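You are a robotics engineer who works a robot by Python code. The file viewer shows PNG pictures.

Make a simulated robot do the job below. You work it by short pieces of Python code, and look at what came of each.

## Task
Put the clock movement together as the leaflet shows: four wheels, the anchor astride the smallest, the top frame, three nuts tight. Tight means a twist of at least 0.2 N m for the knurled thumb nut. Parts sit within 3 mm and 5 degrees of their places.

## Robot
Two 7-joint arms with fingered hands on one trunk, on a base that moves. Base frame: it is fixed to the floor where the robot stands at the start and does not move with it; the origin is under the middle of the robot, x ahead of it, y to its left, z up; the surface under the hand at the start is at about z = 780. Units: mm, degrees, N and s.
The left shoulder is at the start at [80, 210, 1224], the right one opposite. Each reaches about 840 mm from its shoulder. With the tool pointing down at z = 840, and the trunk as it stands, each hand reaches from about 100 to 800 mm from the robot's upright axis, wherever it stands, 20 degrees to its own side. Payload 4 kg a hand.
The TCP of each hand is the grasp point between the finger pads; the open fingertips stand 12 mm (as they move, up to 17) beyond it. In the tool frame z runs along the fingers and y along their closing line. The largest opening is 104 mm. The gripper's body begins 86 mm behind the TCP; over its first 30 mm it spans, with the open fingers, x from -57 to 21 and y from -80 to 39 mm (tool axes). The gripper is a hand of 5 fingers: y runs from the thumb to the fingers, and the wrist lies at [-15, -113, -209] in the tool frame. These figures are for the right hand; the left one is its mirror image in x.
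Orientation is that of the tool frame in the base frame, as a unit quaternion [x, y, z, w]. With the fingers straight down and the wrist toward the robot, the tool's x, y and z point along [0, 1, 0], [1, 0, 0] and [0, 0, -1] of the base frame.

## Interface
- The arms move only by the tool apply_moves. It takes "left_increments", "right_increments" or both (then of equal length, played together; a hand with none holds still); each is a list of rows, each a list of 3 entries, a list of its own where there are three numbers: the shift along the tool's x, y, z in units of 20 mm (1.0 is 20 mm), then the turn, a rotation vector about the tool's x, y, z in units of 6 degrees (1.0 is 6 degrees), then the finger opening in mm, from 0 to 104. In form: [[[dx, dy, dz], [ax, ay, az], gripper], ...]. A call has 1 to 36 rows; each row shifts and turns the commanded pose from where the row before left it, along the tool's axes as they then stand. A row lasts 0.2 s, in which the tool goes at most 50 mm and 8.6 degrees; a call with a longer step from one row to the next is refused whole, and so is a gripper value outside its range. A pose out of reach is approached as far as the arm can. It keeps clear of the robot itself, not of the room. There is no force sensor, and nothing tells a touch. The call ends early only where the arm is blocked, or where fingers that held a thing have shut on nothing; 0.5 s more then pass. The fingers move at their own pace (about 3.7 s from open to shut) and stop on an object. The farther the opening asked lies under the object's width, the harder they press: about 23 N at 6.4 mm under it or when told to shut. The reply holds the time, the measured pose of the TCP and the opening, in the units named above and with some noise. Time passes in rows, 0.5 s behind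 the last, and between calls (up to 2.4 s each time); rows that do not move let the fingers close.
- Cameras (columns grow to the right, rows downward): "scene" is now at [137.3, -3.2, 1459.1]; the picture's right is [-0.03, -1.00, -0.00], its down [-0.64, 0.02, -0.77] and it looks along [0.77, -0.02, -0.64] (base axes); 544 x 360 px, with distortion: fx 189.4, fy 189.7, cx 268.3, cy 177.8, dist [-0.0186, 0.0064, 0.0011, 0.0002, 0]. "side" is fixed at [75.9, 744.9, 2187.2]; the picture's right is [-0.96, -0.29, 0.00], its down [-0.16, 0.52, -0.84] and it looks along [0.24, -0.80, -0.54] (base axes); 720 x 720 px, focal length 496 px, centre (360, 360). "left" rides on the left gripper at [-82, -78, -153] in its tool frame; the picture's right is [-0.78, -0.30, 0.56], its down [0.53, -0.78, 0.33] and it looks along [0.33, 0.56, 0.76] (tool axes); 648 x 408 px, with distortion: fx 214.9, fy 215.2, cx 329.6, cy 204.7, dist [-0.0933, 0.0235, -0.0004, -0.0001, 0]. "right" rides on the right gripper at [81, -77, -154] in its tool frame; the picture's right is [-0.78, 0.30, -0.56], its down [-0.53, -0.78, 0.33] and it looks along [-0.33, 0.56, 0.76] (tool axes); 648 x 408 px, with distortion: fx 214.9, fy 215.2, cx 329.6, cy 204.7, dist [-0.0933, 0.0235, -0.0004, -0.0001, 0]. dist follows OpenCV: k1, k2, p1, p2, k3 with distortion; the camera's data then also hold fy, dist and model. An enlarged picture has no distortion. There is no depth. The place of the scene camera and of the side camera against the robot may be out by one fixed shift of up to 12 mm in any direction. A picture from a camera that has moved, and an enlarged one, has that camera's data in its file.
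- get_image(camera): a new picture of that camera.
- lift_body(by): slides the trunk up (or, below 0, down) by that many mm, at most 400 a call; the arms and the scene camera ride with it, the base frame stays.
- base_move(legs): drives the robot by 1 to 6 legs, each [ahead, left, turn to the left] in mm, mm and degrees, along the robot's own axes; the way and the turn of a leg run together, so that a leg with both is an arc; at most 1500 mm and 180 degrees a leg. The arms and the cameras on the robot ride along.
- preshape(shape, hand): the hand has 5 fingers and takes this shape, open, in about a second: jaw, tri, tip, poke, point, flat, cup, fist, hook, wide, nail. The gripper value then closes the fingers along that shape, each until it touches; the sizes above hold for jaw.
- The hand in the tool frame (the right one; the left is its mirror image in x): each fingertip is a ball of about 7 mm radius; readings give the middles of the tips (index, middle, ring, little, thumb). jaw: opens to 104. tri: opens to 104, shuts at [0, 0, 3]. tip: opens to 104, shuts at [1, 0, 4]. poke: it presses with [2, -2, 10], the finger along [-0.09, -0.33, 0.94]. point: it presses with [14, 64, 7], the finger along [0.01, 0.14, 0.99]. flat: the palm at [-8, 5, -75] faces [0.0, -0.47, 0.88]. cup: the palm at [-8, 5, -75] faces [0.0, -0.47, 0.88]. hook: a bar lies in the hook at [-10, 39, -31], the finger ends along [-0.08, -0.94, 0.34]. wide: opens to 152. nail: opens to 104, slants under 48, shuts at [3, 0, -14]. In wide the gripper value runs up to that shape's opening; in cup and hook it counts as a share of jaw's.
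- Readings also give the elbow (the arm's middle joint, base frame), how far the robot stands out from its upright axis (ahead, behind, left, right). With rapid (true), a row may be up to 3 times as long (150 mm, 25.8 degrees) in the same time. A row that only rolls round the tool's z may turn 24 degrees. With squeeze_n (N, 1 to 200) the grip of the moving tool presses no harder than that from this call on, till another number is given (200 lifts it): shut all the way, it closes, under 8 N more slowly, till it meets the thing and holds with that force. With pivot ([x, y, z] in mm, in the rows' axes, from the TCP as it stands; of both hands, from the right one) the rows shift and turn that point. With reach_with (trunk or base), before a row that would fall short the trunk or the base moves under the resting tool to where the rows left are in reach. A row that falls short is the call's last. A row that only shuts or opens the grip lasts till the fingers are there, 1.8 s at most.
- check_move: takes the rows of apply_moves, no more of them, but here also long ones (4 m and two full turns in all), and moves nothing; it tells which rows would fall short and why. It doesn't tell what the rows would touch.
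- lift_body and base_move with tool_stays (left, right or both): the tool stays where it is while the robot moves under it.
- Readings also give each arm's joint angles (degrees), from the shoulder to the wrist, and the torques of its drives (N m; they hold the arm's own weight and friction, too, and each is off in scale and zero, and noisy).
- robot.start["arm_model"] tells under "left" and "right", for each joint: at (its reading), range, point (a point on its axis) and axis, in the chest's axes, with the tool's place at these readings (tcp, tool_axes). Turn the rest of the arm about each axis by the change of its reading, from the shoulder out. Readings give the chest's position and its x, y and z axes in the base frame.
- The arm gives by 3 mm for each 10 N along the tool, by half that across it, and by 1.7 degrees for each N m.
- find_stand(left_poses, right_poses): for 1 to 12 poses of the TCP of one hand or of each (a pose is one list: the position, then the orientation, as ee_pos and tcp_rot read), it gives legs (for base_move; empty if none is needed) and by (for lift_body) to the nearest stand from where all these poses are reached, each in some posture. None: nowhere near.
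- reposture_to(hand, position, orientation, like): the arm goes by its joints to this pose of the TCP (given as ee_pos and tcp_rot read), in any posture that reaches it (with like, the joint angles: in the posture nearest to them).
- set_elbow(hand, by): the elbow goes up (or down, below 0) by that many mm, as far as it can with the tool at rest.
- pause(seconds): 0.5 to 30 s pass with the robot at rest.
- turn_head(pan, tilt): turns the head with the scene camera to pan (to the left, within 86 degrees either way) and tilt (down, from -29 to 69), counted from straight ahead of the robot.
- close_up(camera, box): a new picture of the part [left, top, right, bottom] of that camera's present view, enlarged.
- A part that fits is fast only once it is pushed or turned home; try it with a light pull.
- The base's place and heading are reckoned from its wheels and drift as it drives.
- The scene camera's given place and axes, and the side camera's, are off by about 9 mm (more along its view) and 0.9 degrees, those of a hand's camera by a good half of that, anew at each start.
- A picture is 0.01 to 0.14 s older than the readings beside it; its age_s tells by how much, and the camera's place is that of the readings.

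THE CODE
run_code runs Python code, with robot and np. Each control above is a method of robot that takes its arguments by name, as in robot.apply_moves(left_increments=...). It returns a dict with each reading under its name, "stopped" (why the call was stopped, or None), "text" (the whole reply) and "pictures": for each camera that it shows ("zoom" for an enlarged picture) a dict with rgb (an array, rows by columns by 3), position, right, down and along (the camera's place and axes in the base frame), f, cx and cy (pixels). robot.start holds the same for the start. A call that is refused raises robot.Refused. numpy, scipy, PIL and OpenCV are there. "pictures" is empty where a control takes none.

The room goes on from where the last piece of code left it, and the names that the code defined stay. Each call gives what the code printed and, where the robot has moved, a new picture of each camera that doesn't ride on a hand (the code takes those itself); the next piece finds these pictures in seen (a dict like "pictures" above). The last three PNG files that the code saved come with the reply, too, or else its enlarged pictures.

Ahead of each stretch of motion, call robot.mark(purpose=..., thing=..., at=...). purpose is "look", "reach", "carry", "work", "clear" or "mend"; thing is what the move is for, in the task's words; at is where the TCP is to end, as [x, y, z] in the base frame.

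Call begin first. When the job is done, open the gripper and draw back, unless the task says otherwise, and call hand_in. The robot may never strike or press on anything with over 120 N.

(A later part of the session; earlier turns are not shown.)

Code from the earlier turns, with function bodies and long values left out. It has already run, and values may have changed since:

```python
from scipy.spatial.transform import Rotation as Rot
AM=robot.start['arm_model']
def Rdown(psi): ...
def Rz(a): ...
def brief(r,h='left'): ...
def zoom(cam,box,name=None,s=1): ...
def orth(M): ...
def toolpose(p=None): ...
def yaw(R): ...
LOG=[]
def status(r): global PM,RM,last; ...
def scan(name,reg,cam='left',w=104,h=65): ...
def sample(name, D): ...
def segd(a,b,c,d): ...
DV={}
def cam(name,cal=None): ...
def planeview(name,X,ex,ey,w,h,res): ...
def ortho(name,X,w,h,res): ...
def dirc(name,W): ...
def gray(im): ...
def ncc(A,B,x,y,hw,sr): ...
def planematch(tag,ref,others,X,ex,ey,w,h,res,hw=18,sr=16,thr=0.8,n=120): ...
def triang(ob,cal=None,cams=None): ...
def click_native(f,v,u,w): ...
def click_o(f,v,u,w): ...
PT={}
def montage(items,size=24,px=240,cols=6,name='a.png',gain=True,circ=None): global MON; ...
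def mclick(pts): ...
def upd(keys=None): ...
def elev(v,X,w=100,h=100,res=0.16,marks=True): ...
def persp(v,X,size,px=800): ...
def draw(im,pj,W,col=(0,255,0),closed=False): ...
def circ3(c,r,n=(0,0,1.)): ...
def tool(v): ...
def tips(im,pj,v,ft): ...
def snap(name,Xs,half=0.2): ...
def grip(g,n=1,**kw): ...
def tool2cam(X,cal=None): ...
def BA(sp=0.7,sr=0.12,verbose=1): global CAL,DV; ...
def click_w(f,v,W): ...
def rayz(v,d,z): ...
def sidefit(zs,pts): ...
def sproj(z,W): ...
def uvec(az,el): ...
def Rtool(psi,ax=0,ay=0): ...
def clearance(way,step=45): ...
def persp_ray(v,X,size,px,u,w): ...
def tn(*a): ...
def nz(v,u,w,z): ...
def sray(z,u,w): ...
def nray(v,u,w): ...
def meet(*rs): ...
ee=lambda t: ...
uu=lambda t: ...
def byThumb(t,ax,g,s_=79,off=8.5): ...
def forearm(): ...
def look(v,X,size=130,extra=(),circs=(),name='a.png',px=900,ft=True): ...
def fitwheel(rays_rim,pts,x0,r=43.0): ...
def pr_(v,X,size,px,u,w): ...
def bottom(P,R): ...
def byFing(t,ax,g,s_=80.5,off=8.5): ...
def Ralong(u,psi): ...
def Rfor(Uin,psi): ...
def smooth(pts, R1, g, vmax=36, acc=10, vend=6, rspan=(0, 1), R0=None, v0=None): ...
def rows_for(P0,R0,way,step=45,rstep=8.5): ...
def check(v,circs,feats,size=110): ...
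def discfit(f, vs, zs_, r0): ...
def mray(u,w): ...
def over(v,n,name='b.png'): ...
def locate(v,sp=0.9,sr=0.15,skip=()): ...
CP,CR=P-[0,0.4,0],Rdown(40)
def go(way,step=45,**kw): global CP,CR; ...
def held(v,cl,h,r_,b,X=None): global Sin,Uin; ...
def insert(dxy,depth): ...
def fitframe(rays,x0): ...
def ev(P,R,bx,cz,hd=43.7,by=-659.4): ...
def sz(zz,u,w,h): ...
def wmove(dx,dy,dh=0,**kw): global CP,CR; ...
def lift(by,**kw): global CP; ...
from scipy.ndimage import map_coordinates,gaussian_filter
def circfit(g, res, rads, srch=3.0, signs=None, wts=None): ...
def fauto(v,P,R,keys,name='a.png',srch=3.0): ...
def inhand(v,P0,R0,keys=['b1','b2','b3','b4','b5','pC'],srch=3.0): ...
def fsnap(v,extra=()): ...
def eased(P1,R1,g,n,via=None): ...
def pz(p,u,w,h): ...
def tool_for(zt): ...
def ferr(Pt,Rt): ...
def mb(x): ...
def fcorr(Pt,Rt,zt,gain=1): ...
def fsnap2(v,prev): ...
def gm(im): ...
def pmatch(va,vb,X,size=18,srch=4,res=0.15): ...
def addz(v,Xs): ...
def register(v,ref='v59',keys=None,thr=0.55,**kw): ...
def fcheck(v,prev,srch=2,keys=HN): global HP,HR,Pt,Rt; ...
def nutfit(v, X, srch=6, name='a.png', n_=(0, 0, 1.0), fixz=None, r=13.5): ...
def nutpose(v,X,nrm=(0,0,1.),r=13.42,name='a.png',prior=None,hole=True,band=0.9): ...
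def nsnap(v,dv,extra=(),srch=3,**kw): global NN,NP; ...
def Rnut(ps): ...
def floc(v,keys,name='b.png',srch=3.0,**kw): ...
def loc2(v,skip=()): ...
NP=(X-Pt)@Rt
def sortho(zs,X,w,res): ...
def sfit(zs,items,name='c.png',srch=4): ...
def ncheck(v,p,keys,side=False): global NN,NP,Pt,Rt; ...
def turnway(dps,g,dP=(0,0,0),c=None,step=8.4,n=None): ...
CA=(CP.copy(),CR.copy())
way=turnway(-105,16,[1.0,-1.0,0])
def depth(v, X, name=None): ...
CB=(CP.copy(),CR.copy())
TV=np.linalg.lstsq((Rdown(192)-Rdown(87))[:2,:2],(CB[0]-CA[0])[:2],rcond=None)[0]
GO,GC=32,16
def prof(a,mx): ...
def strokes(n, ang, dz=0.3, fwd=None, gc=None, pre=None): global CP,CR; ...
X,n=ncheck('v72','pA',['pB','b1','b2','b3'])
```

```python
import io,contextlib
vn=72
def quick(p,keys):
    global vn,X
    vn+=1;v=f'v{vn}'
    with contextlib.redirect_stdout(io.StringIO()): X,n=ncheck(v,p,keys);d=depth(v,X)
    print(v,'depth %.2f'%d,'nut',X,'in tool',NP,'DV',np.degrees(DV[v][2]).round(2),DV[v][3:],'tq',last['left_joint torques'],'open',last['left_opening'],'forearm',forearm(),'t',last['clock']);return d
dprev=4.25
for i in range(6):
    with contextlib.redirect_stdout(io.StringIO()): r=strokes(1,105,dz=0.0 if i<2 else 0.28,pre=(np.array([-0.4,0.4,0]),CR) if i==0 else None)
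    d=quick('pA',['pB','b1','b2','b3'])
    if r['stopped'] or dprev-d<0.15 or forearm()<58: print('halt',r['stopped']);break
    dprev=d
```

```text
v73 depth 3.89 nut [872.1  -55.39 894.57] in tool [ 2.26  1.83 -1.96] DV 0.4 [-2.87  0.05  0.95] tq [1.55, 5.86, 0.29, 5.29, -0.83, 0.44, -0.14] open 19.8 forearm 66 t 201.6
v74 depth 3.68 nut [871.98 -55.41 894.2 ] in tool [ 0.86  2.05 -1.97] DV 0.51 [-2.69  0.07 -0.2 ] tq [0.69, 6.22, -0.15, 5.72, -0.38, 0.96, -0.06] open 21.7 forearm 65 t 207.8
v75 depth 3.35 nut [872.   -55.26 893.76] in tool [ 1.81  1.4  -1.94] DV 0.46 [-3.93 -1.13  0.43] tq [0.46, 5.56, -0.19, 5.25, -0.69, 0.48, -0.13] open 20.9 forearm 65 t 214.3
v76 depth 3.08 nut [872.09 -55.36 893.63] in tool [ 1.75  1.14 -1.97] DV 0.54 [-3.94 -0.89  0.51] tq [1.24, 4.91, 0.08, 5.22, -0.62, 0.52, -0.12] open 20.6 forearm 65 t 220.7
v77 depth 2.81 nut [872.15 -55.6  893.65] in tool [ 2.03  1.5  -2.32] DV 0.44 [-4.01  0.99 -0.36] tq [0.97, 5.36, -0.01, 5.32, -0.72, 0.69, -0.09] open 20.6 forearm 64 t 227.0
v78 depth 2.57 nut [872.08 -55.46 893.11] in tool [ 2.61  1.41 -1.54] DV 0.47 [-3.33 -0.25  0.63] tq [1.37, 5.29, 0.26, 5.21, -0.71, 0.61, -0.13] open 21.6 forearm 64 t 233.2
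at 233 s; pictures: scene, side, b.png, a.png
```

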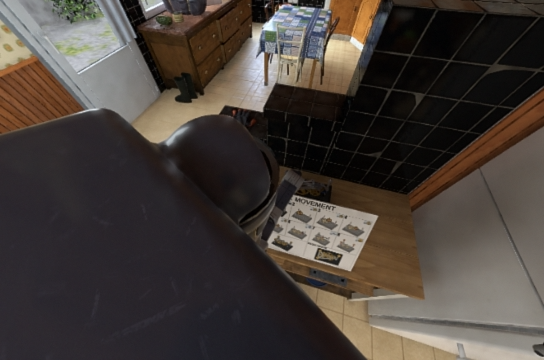

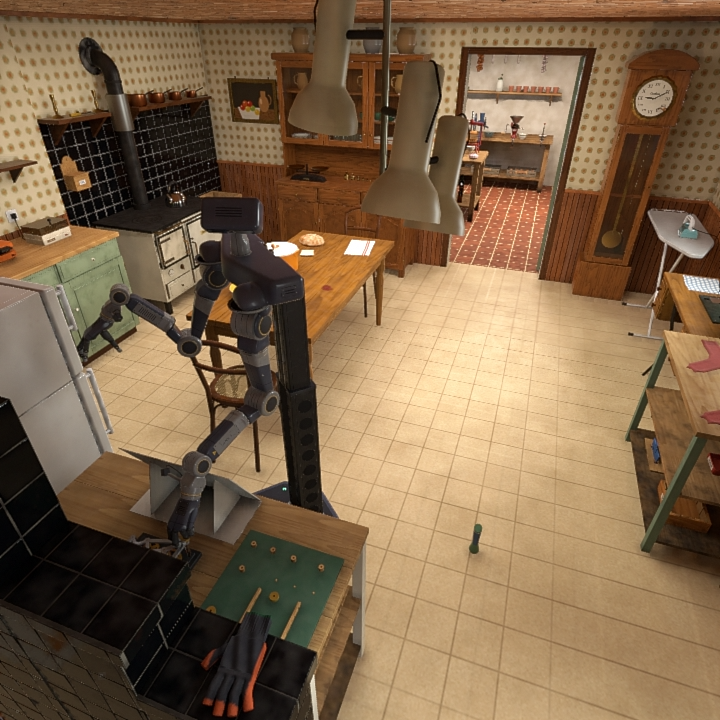

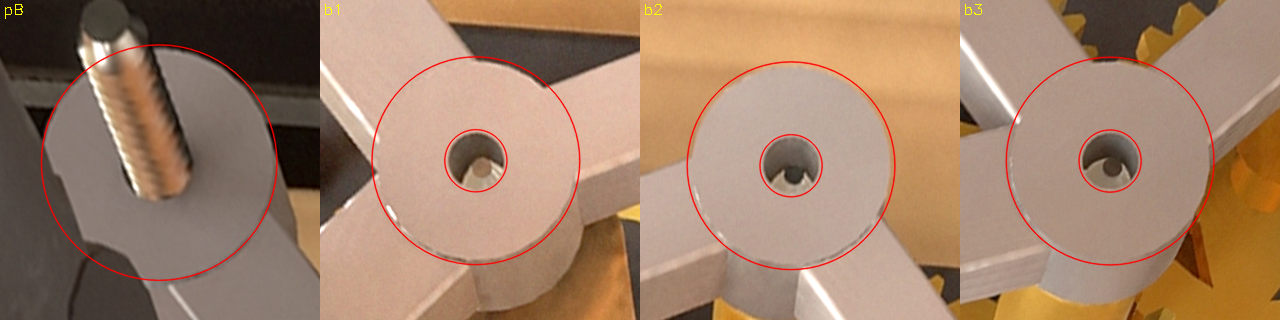

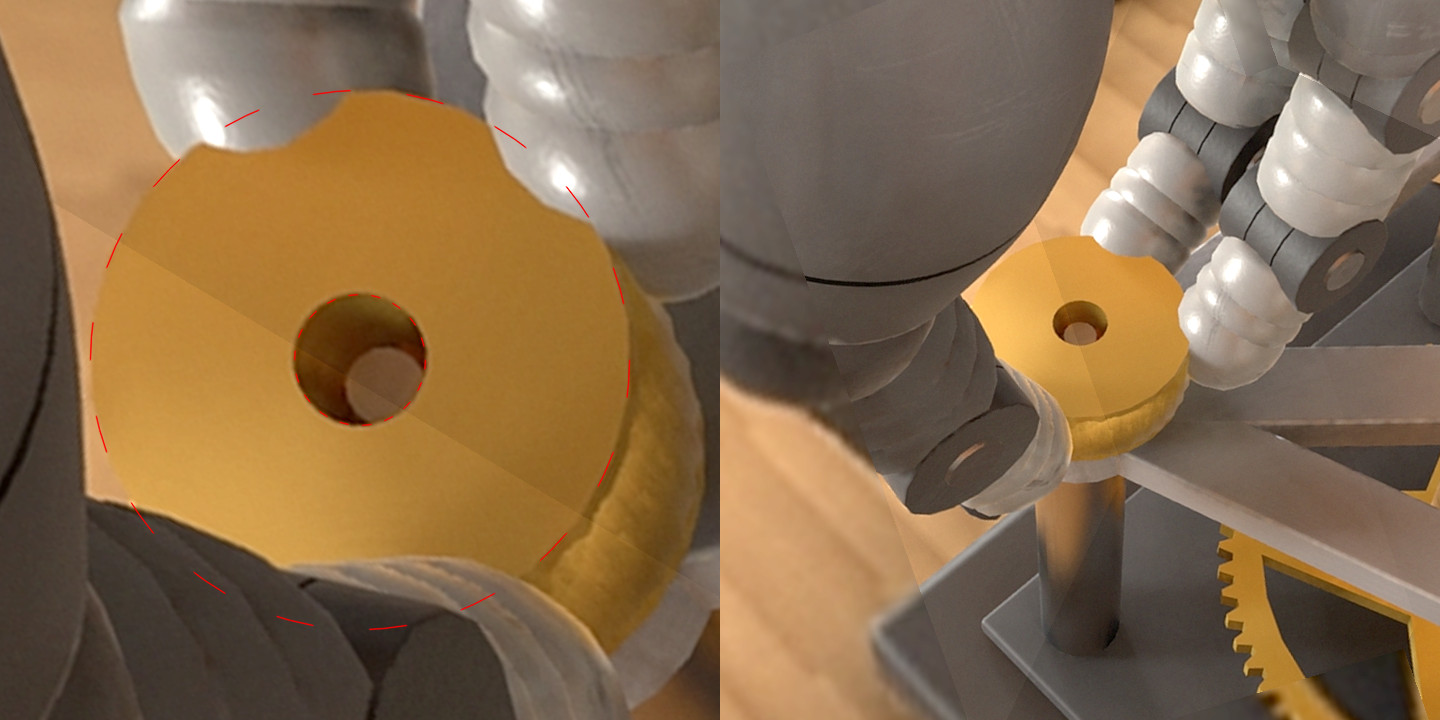

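```python
r=robot.get_image(camera='scene');print([k for k in r]);print(r.get('left_joint torques'),robot.get_image(camera='scene').get('left_joint torques'))
def jac(rd,c=None):
    m=AM['left'];q=rd['left_joint angles'];R=np.eye(3);t=np.zeros(3);A=[];Pp_=[]
    for i in range(7):
        a=np.array(m['axis'][i]);a/=np.linalg.norm(a);p=np.array(m['point'][i]);Pp_.append(R@p+t);A.append(R@a)
        Ri=Rot.from_rotvec(a*np.radians(q[i]-m['at'][i])).as_matrix();t=R@(p-Ri@p)+t;R=R@Ri
    c=R@np.array(m['tcp'])+t;C=np.array(rd['chest axes'])
    return np.array([np.r_[np.cross(a,c-p)@C/1000,a@C] for a,p in zip(A,Pp_)])
print(jac(last).round(3))
T0=np.array([l[5] for l in LOG[-7:]]);print(T0.mean(0),T0.std(0))
SG=np.array([.15,.25,.08,.15,.05,.05,.025])
def wrench(tq,t0,rd=None):
    J=jac(rd or last)/SG[:,None];w=np.linalg.lstsq(J,(np.array(tq)-t0)/SG,rcond=None)[0];return w,np.sqrt(np.diag(np.linalg.inv(J.T@J)))
for t in T0: print(wrench(t,T0.mean(0))[0])
print(wrench(t,T0.mean(0))[1])
r=strokes(1,105,dz=0.25);d=quick('pA',['pB','b1','b2','b3']);print(wrench(last['left_joint torques'],T0.mean(0))[0],last['left_fingertips'])
```

```text
['stopped', 'text', 'taken', 'pictures']
None None
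[[-0.4   0.11  0.    0.    0.    1.  ]
 [ 0.11  0.55  0.41  0.98 -0.2  -0.  ]
 [-0.35  0.1   0.   -0.02 -0.08  1.  ]
 [ 0.09  0.25  0.41  0.95 -0.31 -0.01]
 [ 0.17 -0.06 -0.01 -0.3  -0.92  0.24]
 [ 0.1   0.18  0.11  0.91 -0.35 -0.23]
 [ 0.04  0.01  0.01 -0.03 -0.6   0.8 ]]
[ 1.04  5.49  0.04  5.33 -0.65  0.62 -0.11] [0.35 0.4  0.17 0.16 0.13 0.16 0.03]
[-0.29 -0.81  0.21  0.1  -0.13 -0.07]
[-0.22  1.33  0.09 -0.34  0.21  0.1 ]
[ 0.47  1.23  0.12 -0.11 -0.3  -0.2 ]
[ 1.42  0.27  0.01 -0.16  0.39  0.2 ]
[-0.8  -1.43  0.25  0.16 -0.16 -0.07]
[ 0.32 -0.47 -0.33  0.26  0.12  0.12]
[-0.89 -0.13 -0.36  0.09 -0.13 -0.07]
[0.43 0.94 0.64 0.17 0.12 0.09]
t 239.5 stop None | cam-tcp [877.45 -57.79 890.47] yaw 86.43 z-tilt [-0.13 -0.21] | read [879.1, -55.4, 890.4] open 19.5 
   q [33.5, 4.5, -4.5, 71.8, -12.5, -41.0, 21.2] tq [0.77, 5.65, 0.02, 5.78, -0.86, 0.49, -0.14] elbow [764.2, -453.0, 1153.0] chest [855.6, -660.4, 1453.6]
   cmd [877.86 -61.49 890.29] 87.0 forearm 65
v79 depth 2.36 nut [871.83 -55.21 892.38] in tool [ 2.8   1.97 -1.62] DV 0.46 [-2.87  1.04  0.59] tq [0.77, 5.65, 0.02, 5.78, -0.86, 0.49, -0.14] open 19.5 forearm 65 t 239.5
[ 0.52 -1.15  1.93  0.03  0.42  0.25] [[-9.2, 14.9, 4.6], [8.5, 18.3, 4.2], [25.3, -3.7, -65.9], [37.1, -4.7, -69.8], [0.1, -15.5, 2.6]]
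at 239 s; pictures: scene, side, b.png, a.png
```

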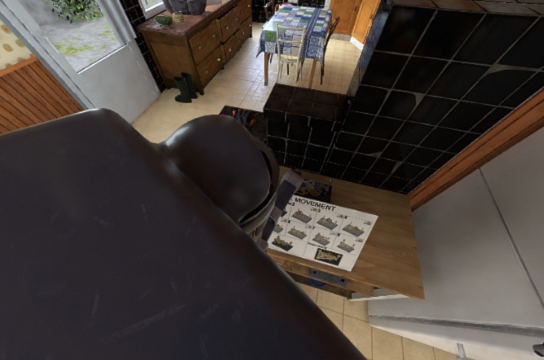

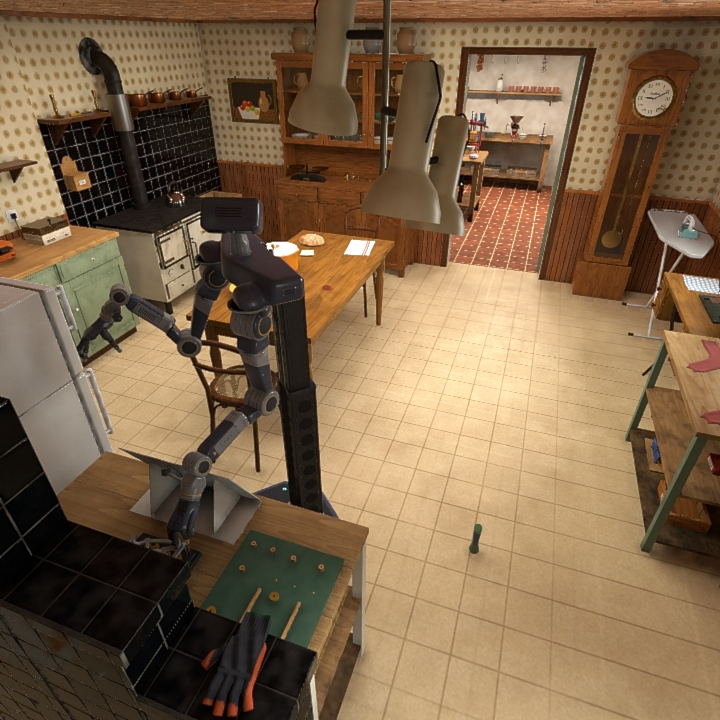

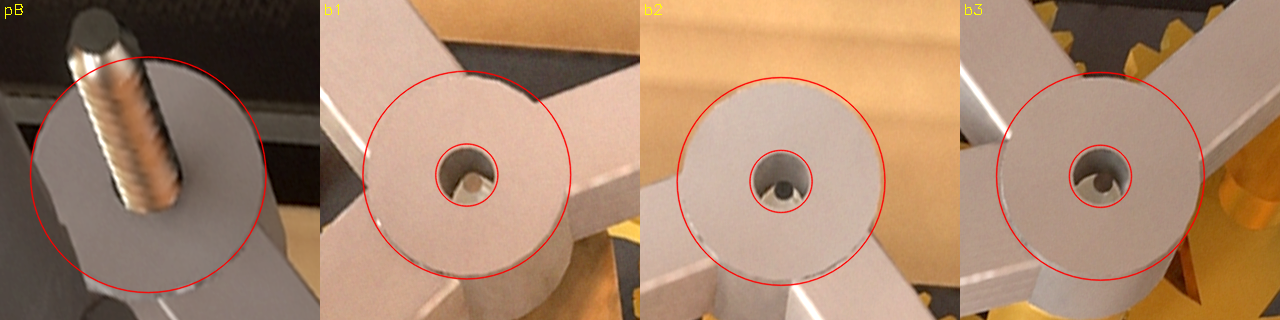

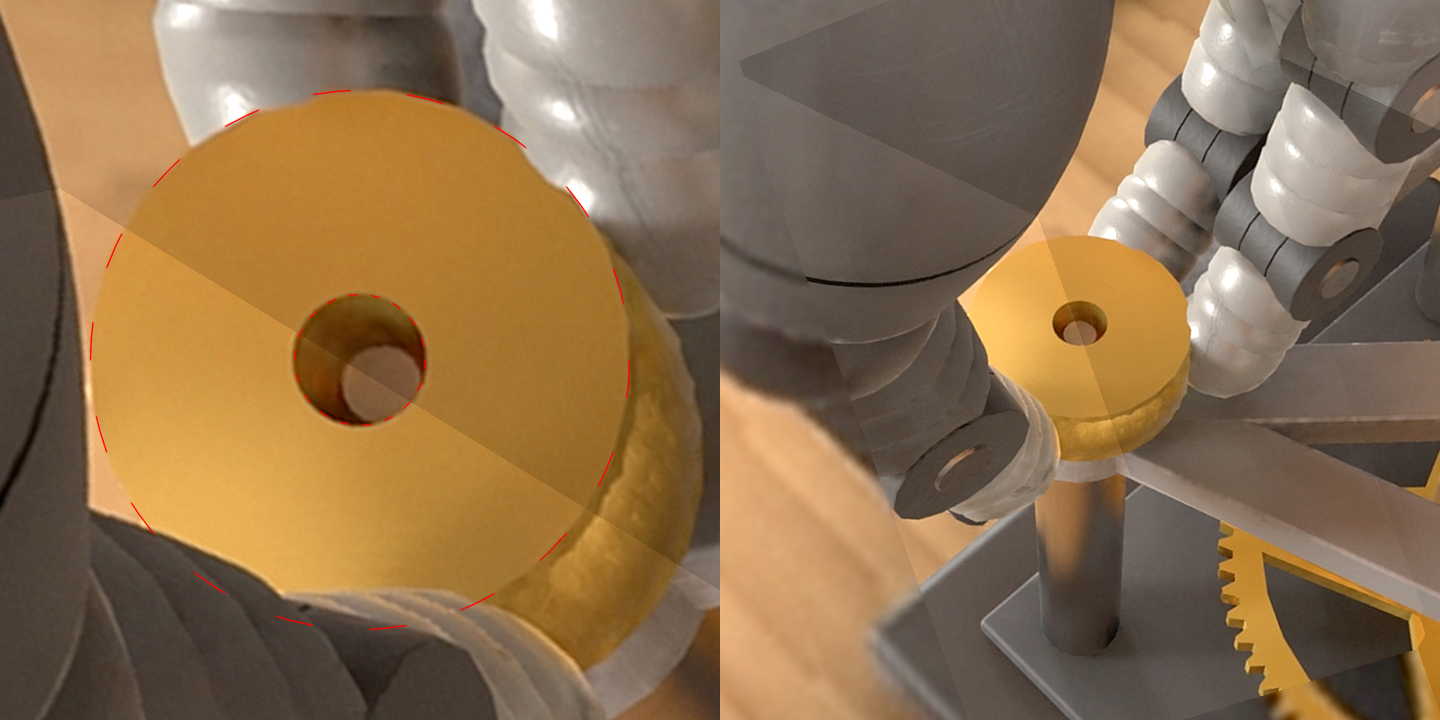

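```python
def wrench(tq,t0,rd=None):
    J=np.vstack([jac(rd or last)/SG[:,None],np.eye(6)[3:5]/0.08]);w=np.linalg.lstsq(J,np.r_[(np.array(tq)-t0)/SG,0,0],rcond=None)[0];return w,np.sqrt(np.diag(np.linalg.inv(J.T@J)))
T0=np.array([l[5] for l in LOG[-8:]]);print([wrench(t,T0.mean(0))[0][5].round(2) for t in T0],wrench(T0[0],T0.mean(0))[1])
r=strokes(1,105,dz=0.0);d=quick('pA',['pB','b1','b2','b3']);print(wrench(last['left_joint torques'],T0.mean(0))[0],last['left_fingertips'])
```

```text
[np.float64(-0.03), np.float64(0.03), np.float64(-0.06), np.float64(0.02), np.float64(-0.02), np.float64(0.04), np.float64(-0.03), np.float64(0.05)] [0.27 0.57 0.61 0.07 0.07 0.05]
t 246.2 stop None | cam-tcp [876.48 -55.   890.69] yaw 86.78 z-tilt [-0.01 -0.15] | read [876.6, -54.3, 891.1] open 19.5 
   q [35.0, 4.6, -5.9, 71.9, -12.5, -41.1, 21.5] tq [0.11, 6.2, -0.21, 4.96, -0.7, 0.48, -0.04] elbow [762.2, -451.8, 1152.7] chest [855.4, -660.8, 1453.1]
   cmd [877.86 -61.49 890.29] 87.0 forearm 65
v80 depth 2.03 nut [871.99 -55.22 892.34] in tool [ 1.11  1.14 -1.12] DV 0.43 [-3.16 -0.8   0.72] tq [0.11, 6.2, -0.21, 4.96, -0.7, 0.48, -0.04] open 19.5 forearm 65 t 246.2
[ 1.36  0.53 -0.99 -0.06  0.2   0.16] [[-9.0, 16.0, 2.6], [9.2, 16.8, 3.2], [25.1, -4.1, -65.3], [37.2, -5.7, -70.2], [-0.5, -17.0, 2.9]]
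at 246 s; pictures: scene, side, b.png, a.png
```

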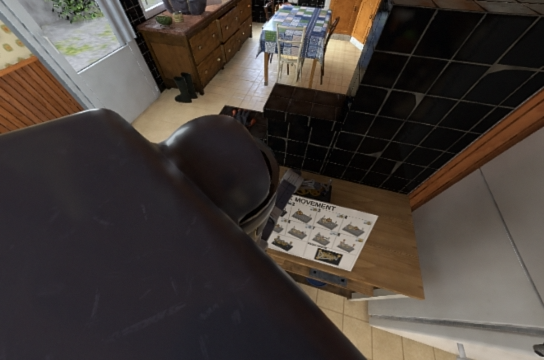

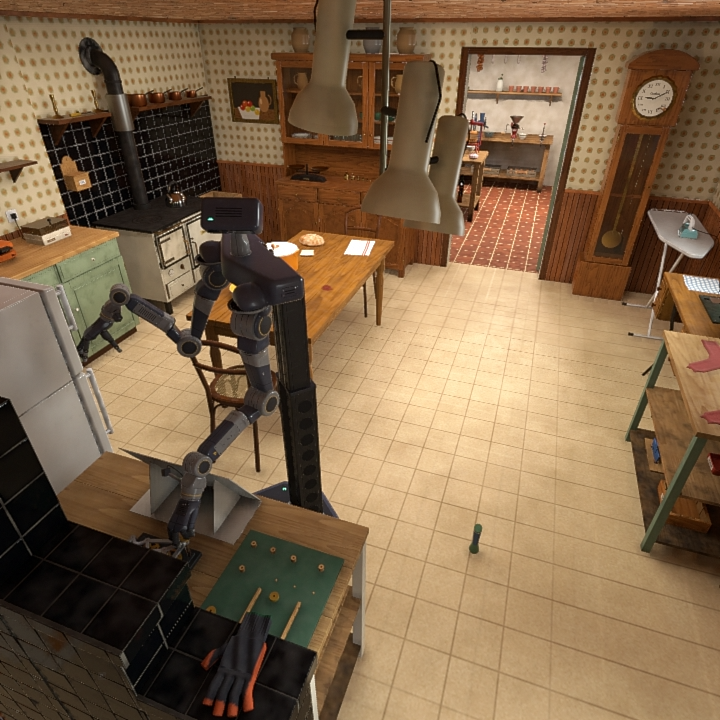

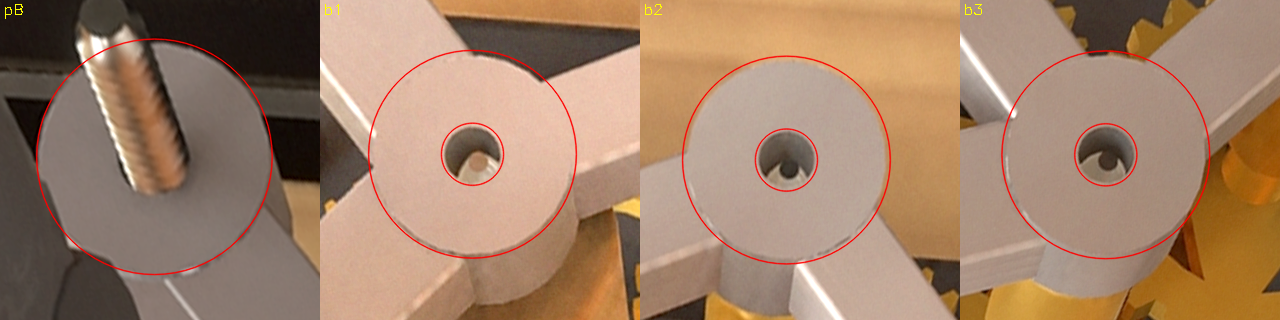

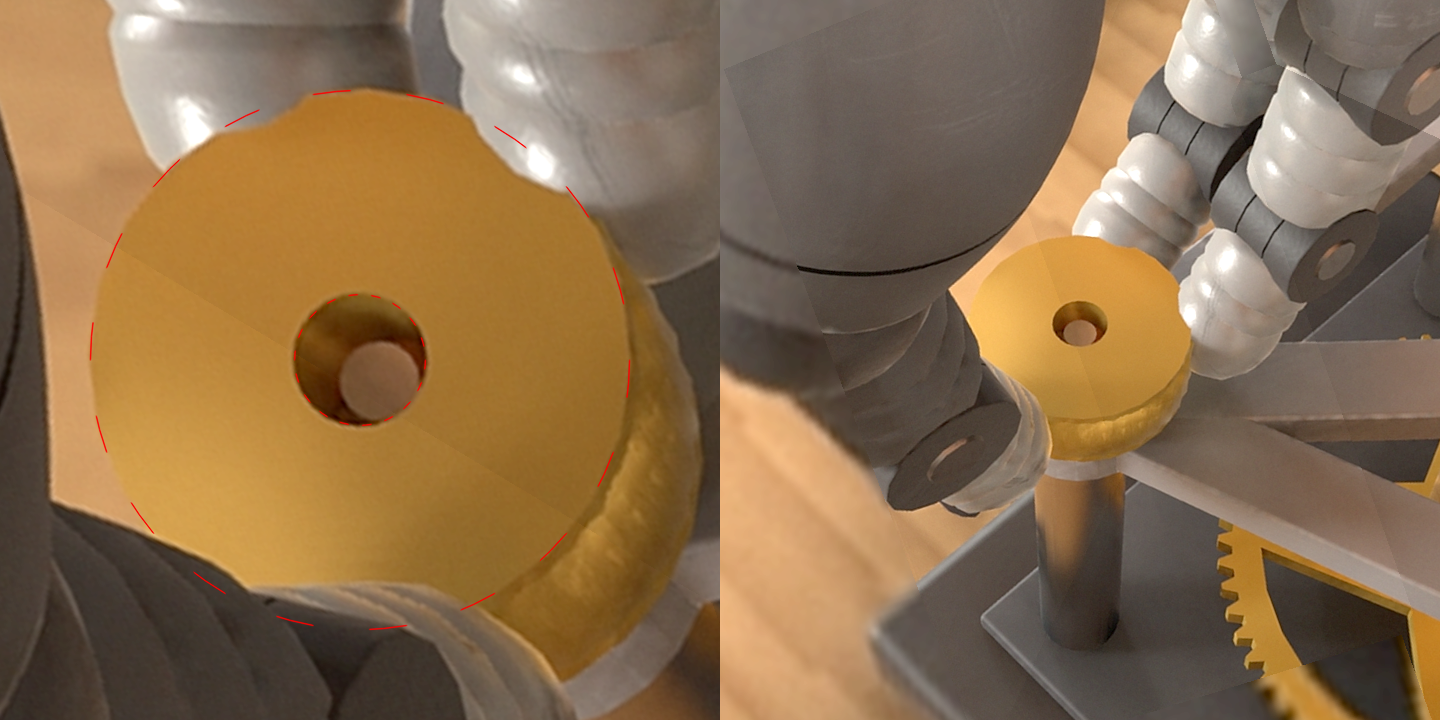

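```python
T0=np.array([l[5] for l in LOG[-9:]])
r=strokes(1,105,dz=0.1);d=quick('pA',['pB','b1','b2','b3']);print(wrench(last['left_joint torques'],T0.mean(0))[0],last['left_fingertips'])
```

```text
t 252.9 stop None | cam-tcp [876.16 -54.74 890.38] yaw 86.75 z-tilt [ 0.01 -0.14] | read [876.3, -54.0, 890.8] open 19.9 
   q [35.8, 4.7, -6.9, 71.7, -12.5, -40.9, 21.6] tq [0.04, 6.36, -0.38, 5.65, -0.32, 0.79, -0.02] elbow [763.8, -450.3, 1152.9] chest [853.3, -660.6, 1454.5]
   cmd [877.86 -61.49 890.19] 87.0 forearm 66
v81 depth 1.73 nut [871.95 -55.23 892.15] in tool [ 0.69  0.75 -1.36] DV 0.46 [-3.26 -0.59  0.63] tq [0.04, 6.36, -0.38, 5.65, -0.32, 0.79, -0.02] open 19.9 forearm 66 t 252.9
[ 1.61  0.37  0.4  -0.07 -0.05  0.  ] [[-8.5, 15.0, 3.4], [9.2, 16.8, 3.2], [25.1, -4.1, -65.7], [36.7, -5.7, -71.0], [-0.5, -17.0, 2.9]]
at 253 s; pictures: scene, side, b.png, a.png
```

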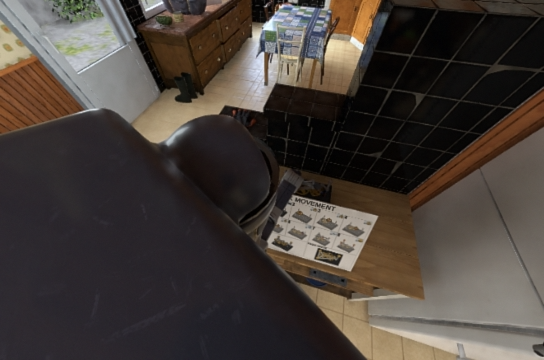

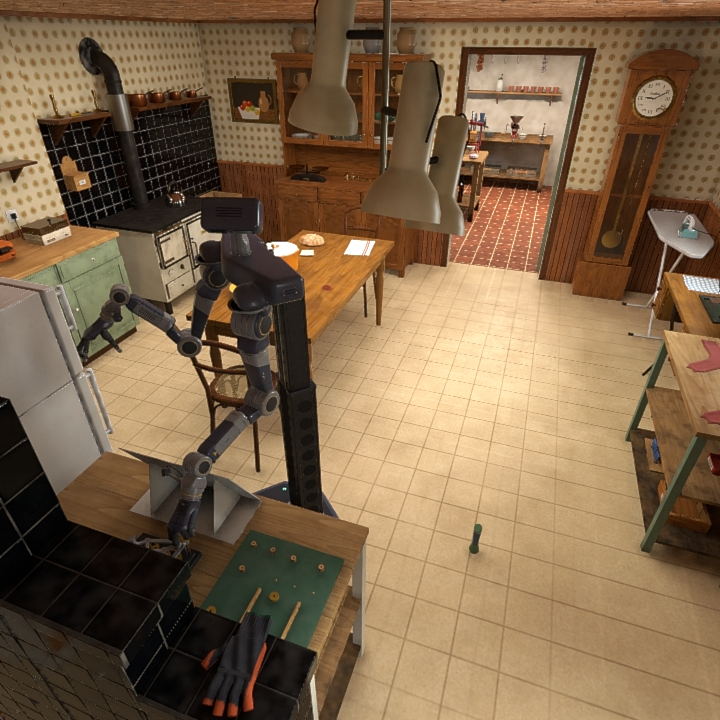

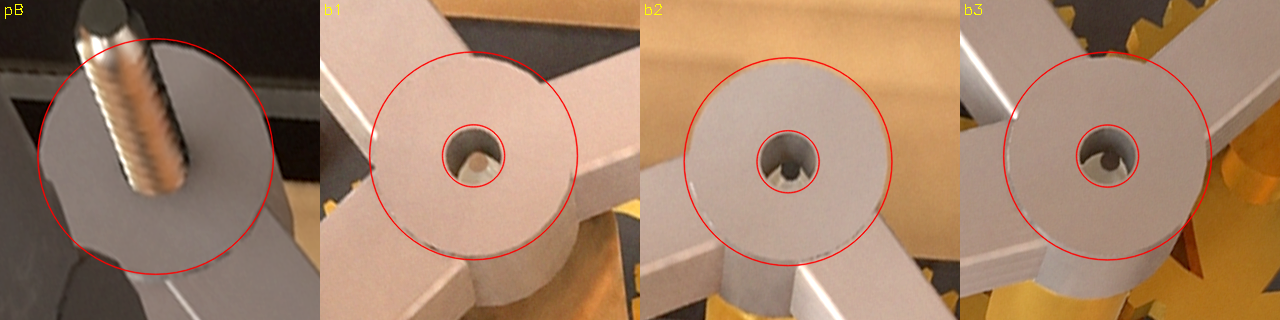

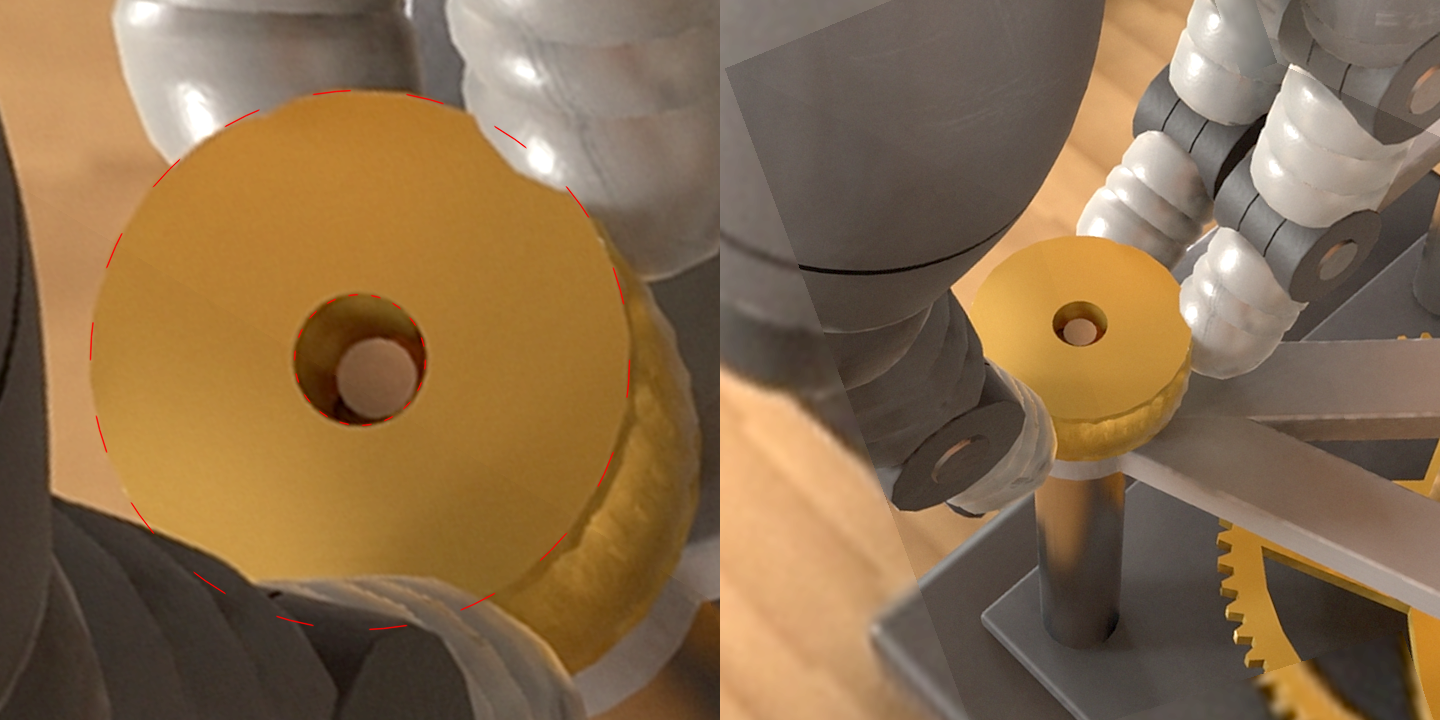

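```python
T0=np.array([l[5] for l in LOG[-10:]])
r=strokes(1,55,dz=0.0);d=quick('pA',['pB','b1','b2','b3']);print(wrench(last['left_joint torques'],T0.mean(0))[0],last['left_fingertips'])
```

```text
t 257.7 stop None | cam-tcp [873.61 -55.75 891.25] yaw 86.99 z-tilt [-0.33 -0.21] | read [875.4, -55.6, 889.9] open 21.4 
   q [34.5, 4.7, -5.4, 71.6, -12.9, -41.1, 21.7] tq [-0.34, 7.39, -0.91, 6.2, -0.08, 1.53, -0.1] elbow [765.9, -452.8, 1151.1] chest [852.9, -662.4, 1453.4]
   cmd [877.86 -61.49 890.19] 87.0 forearm 65
v82 depth 1.67 nut [871.87 -55.15 891.92] in tool [-1.24  1.6  -0.98] DV 0.5 [-2.91 -0.14  0.04] tq [-0.34, 7.39, -0.91, 6.2, -0.08, 1.53, -0.1] open 21.4 forearm 65 t 257.7
[ 3.06  3.2  -0.68 -0.04 -0.17 -0.27] [[-7.7, 17.9, 3.1], [9.7, 16.0, 3.1], [25.0, -4.7, -65.8], [37.0, -4.7, -71.7], [-3.7, -16.5, 1.6]]
at 258 s; pictures: scene, side, b.png, a.png
```

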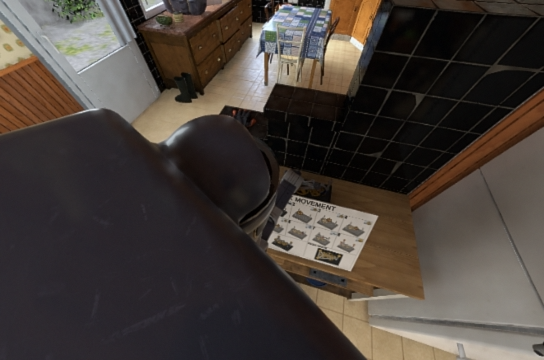

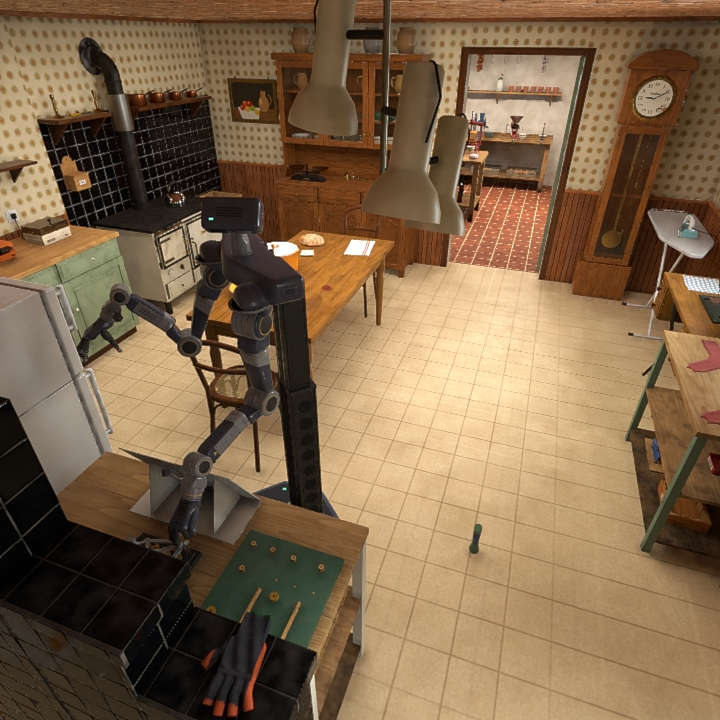

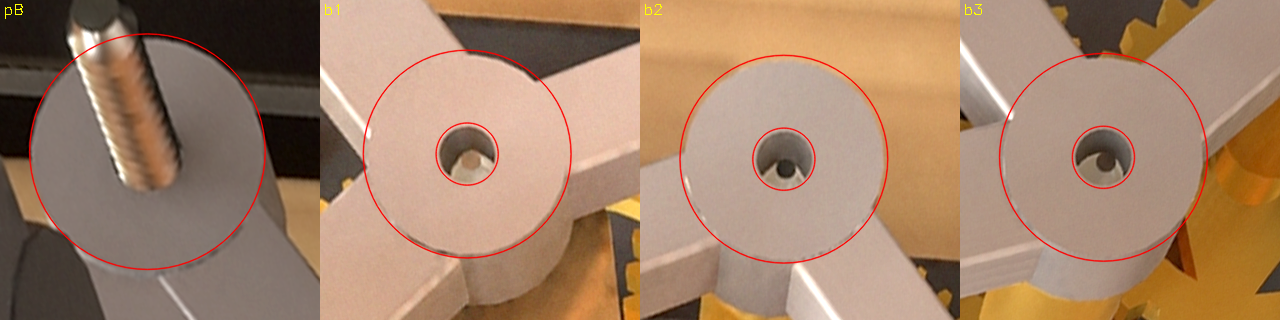

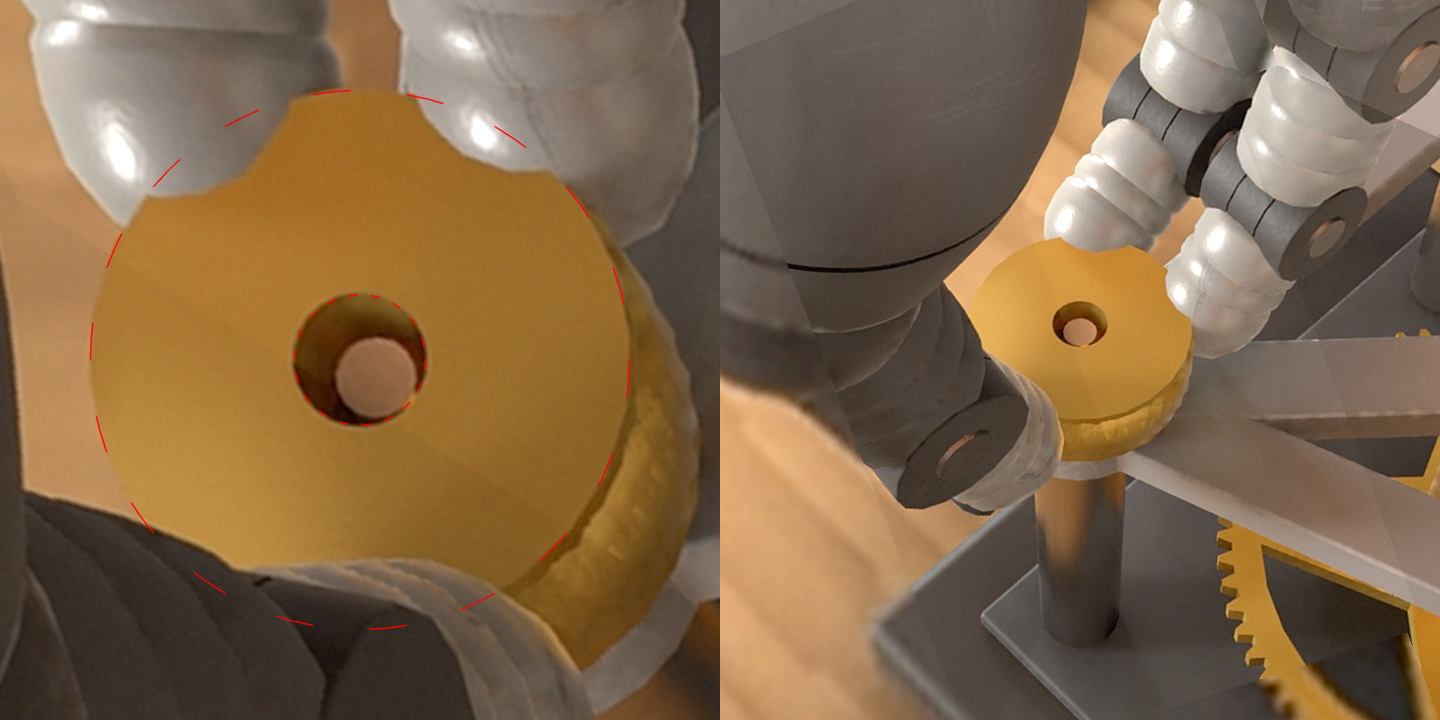

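```python
L1=[last['left_joint torques']]
def tighten(ang=45,gc=10):
    global CP,CR
    pv=np.r_[TV,0]
    r=robot.apply_moves(left_increments=[[[0,0,0],[0,0,0],GO]]);status(r);u=r['left_joint torques']
    rows=[[[0,0,0],[0,0,float(-a/6)],GO] for a in prof(ang,15)]+[[[0,0,0],[0,0,0],gc]]+[[[0,0,0],[0,0,float(a/6)],gc] for a in prof(ang,7.5)]
    r=robot.apply_moves(left_increments=rows,pivot=pv.tolist());status(r);print(r['left_fingertips']);return u,r['left_joint torques']
u,l2=tighten()
d=quick('pA',['pB','b1','b2','b3'])
l3=robot.pause(seconds=0.5)['left_joint torques']
for l in (L1[0],l2,l3): print(l,wrench(l,np.array(u))[0],wrench(l,T0.mean(0))[0])
```

```text
t 259.0 stop None | cam-tcp [875.87 -55.2  891.5 ] yaw 86.71 z-tilt [-0.23 -0.22] | read [876.2, -54.1, 892.0] open 32.1 
   q [34.5, 4.8, -5.4, 71.6, -12.6, -41.2, 21.3] tq [-0.19, 5.57, -0.69, 4.89, -0.19, 0.72, 0.02] elbow [766.0, -450.6, 1153.6] chest [853.3, -662.0, 1453.4]
t 262.7 stop None | cam-tcp [876.1  -56.39 891.26] yaw 87.13 z-tilt [-0.15 -0.45] | read [876.5, -54.0, 891.6] open 18.2 
   q [36.5, 4.9, -7.7, 71.7, -12.7, -41.5, 22.1] tq [-0.16, 6.0, -0.59, 5.13, -0.47, 0.71, -0.18] elbow [762.7, -449.7, 1152.5] chest [853.4, -661.3, 1453.5]
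[[-8.6, 14.5, 3.3], [10.1, 14.9, 3.2], [24.8, -4.4, -65.0], [37.1, -4.8, -71.5], [-8.4, -14.6, 2.5]]
v83 depth 1.64 nut [871.97 -55.31 892.35] in tool [ 0.17  0.58 -1.04] DV 0.52 [-3.66  1.18  0.25] tq [-0.16, 6.0, -0.59, 5.13, -0.47, 0.71, -0.18] open 18.2 forearm 66 t 262.7
[-0.34, 7.39, -0.91, 6.2, -0.08, 1.53, -0.1] [ 0.68  2.5   1.35 -0.01 -0.14 -0.31] [ 3.09  3.23 -0.68 -0.04 -0.16 -0.27]
[-0.16, 6.0, -0.59, 5.13, -0.47, 0.71, -0.18] [-0.87 -0.13  1.   -0.01  0.06 -0.18] [ 1.54  0.6  -1.02 -0.04  0.04 -0.14]
[0.12, 5.93, -0.49, 5.23, -0.59, 0.51, -0.21] [-1.59 -1.29  2.23 -0.03  0.1  -0.16] [ 0.81 -0.56  0.21 -0.06  0.08 -0.12]
at 263 s; pictures: scene, side, b.png, a.png
```

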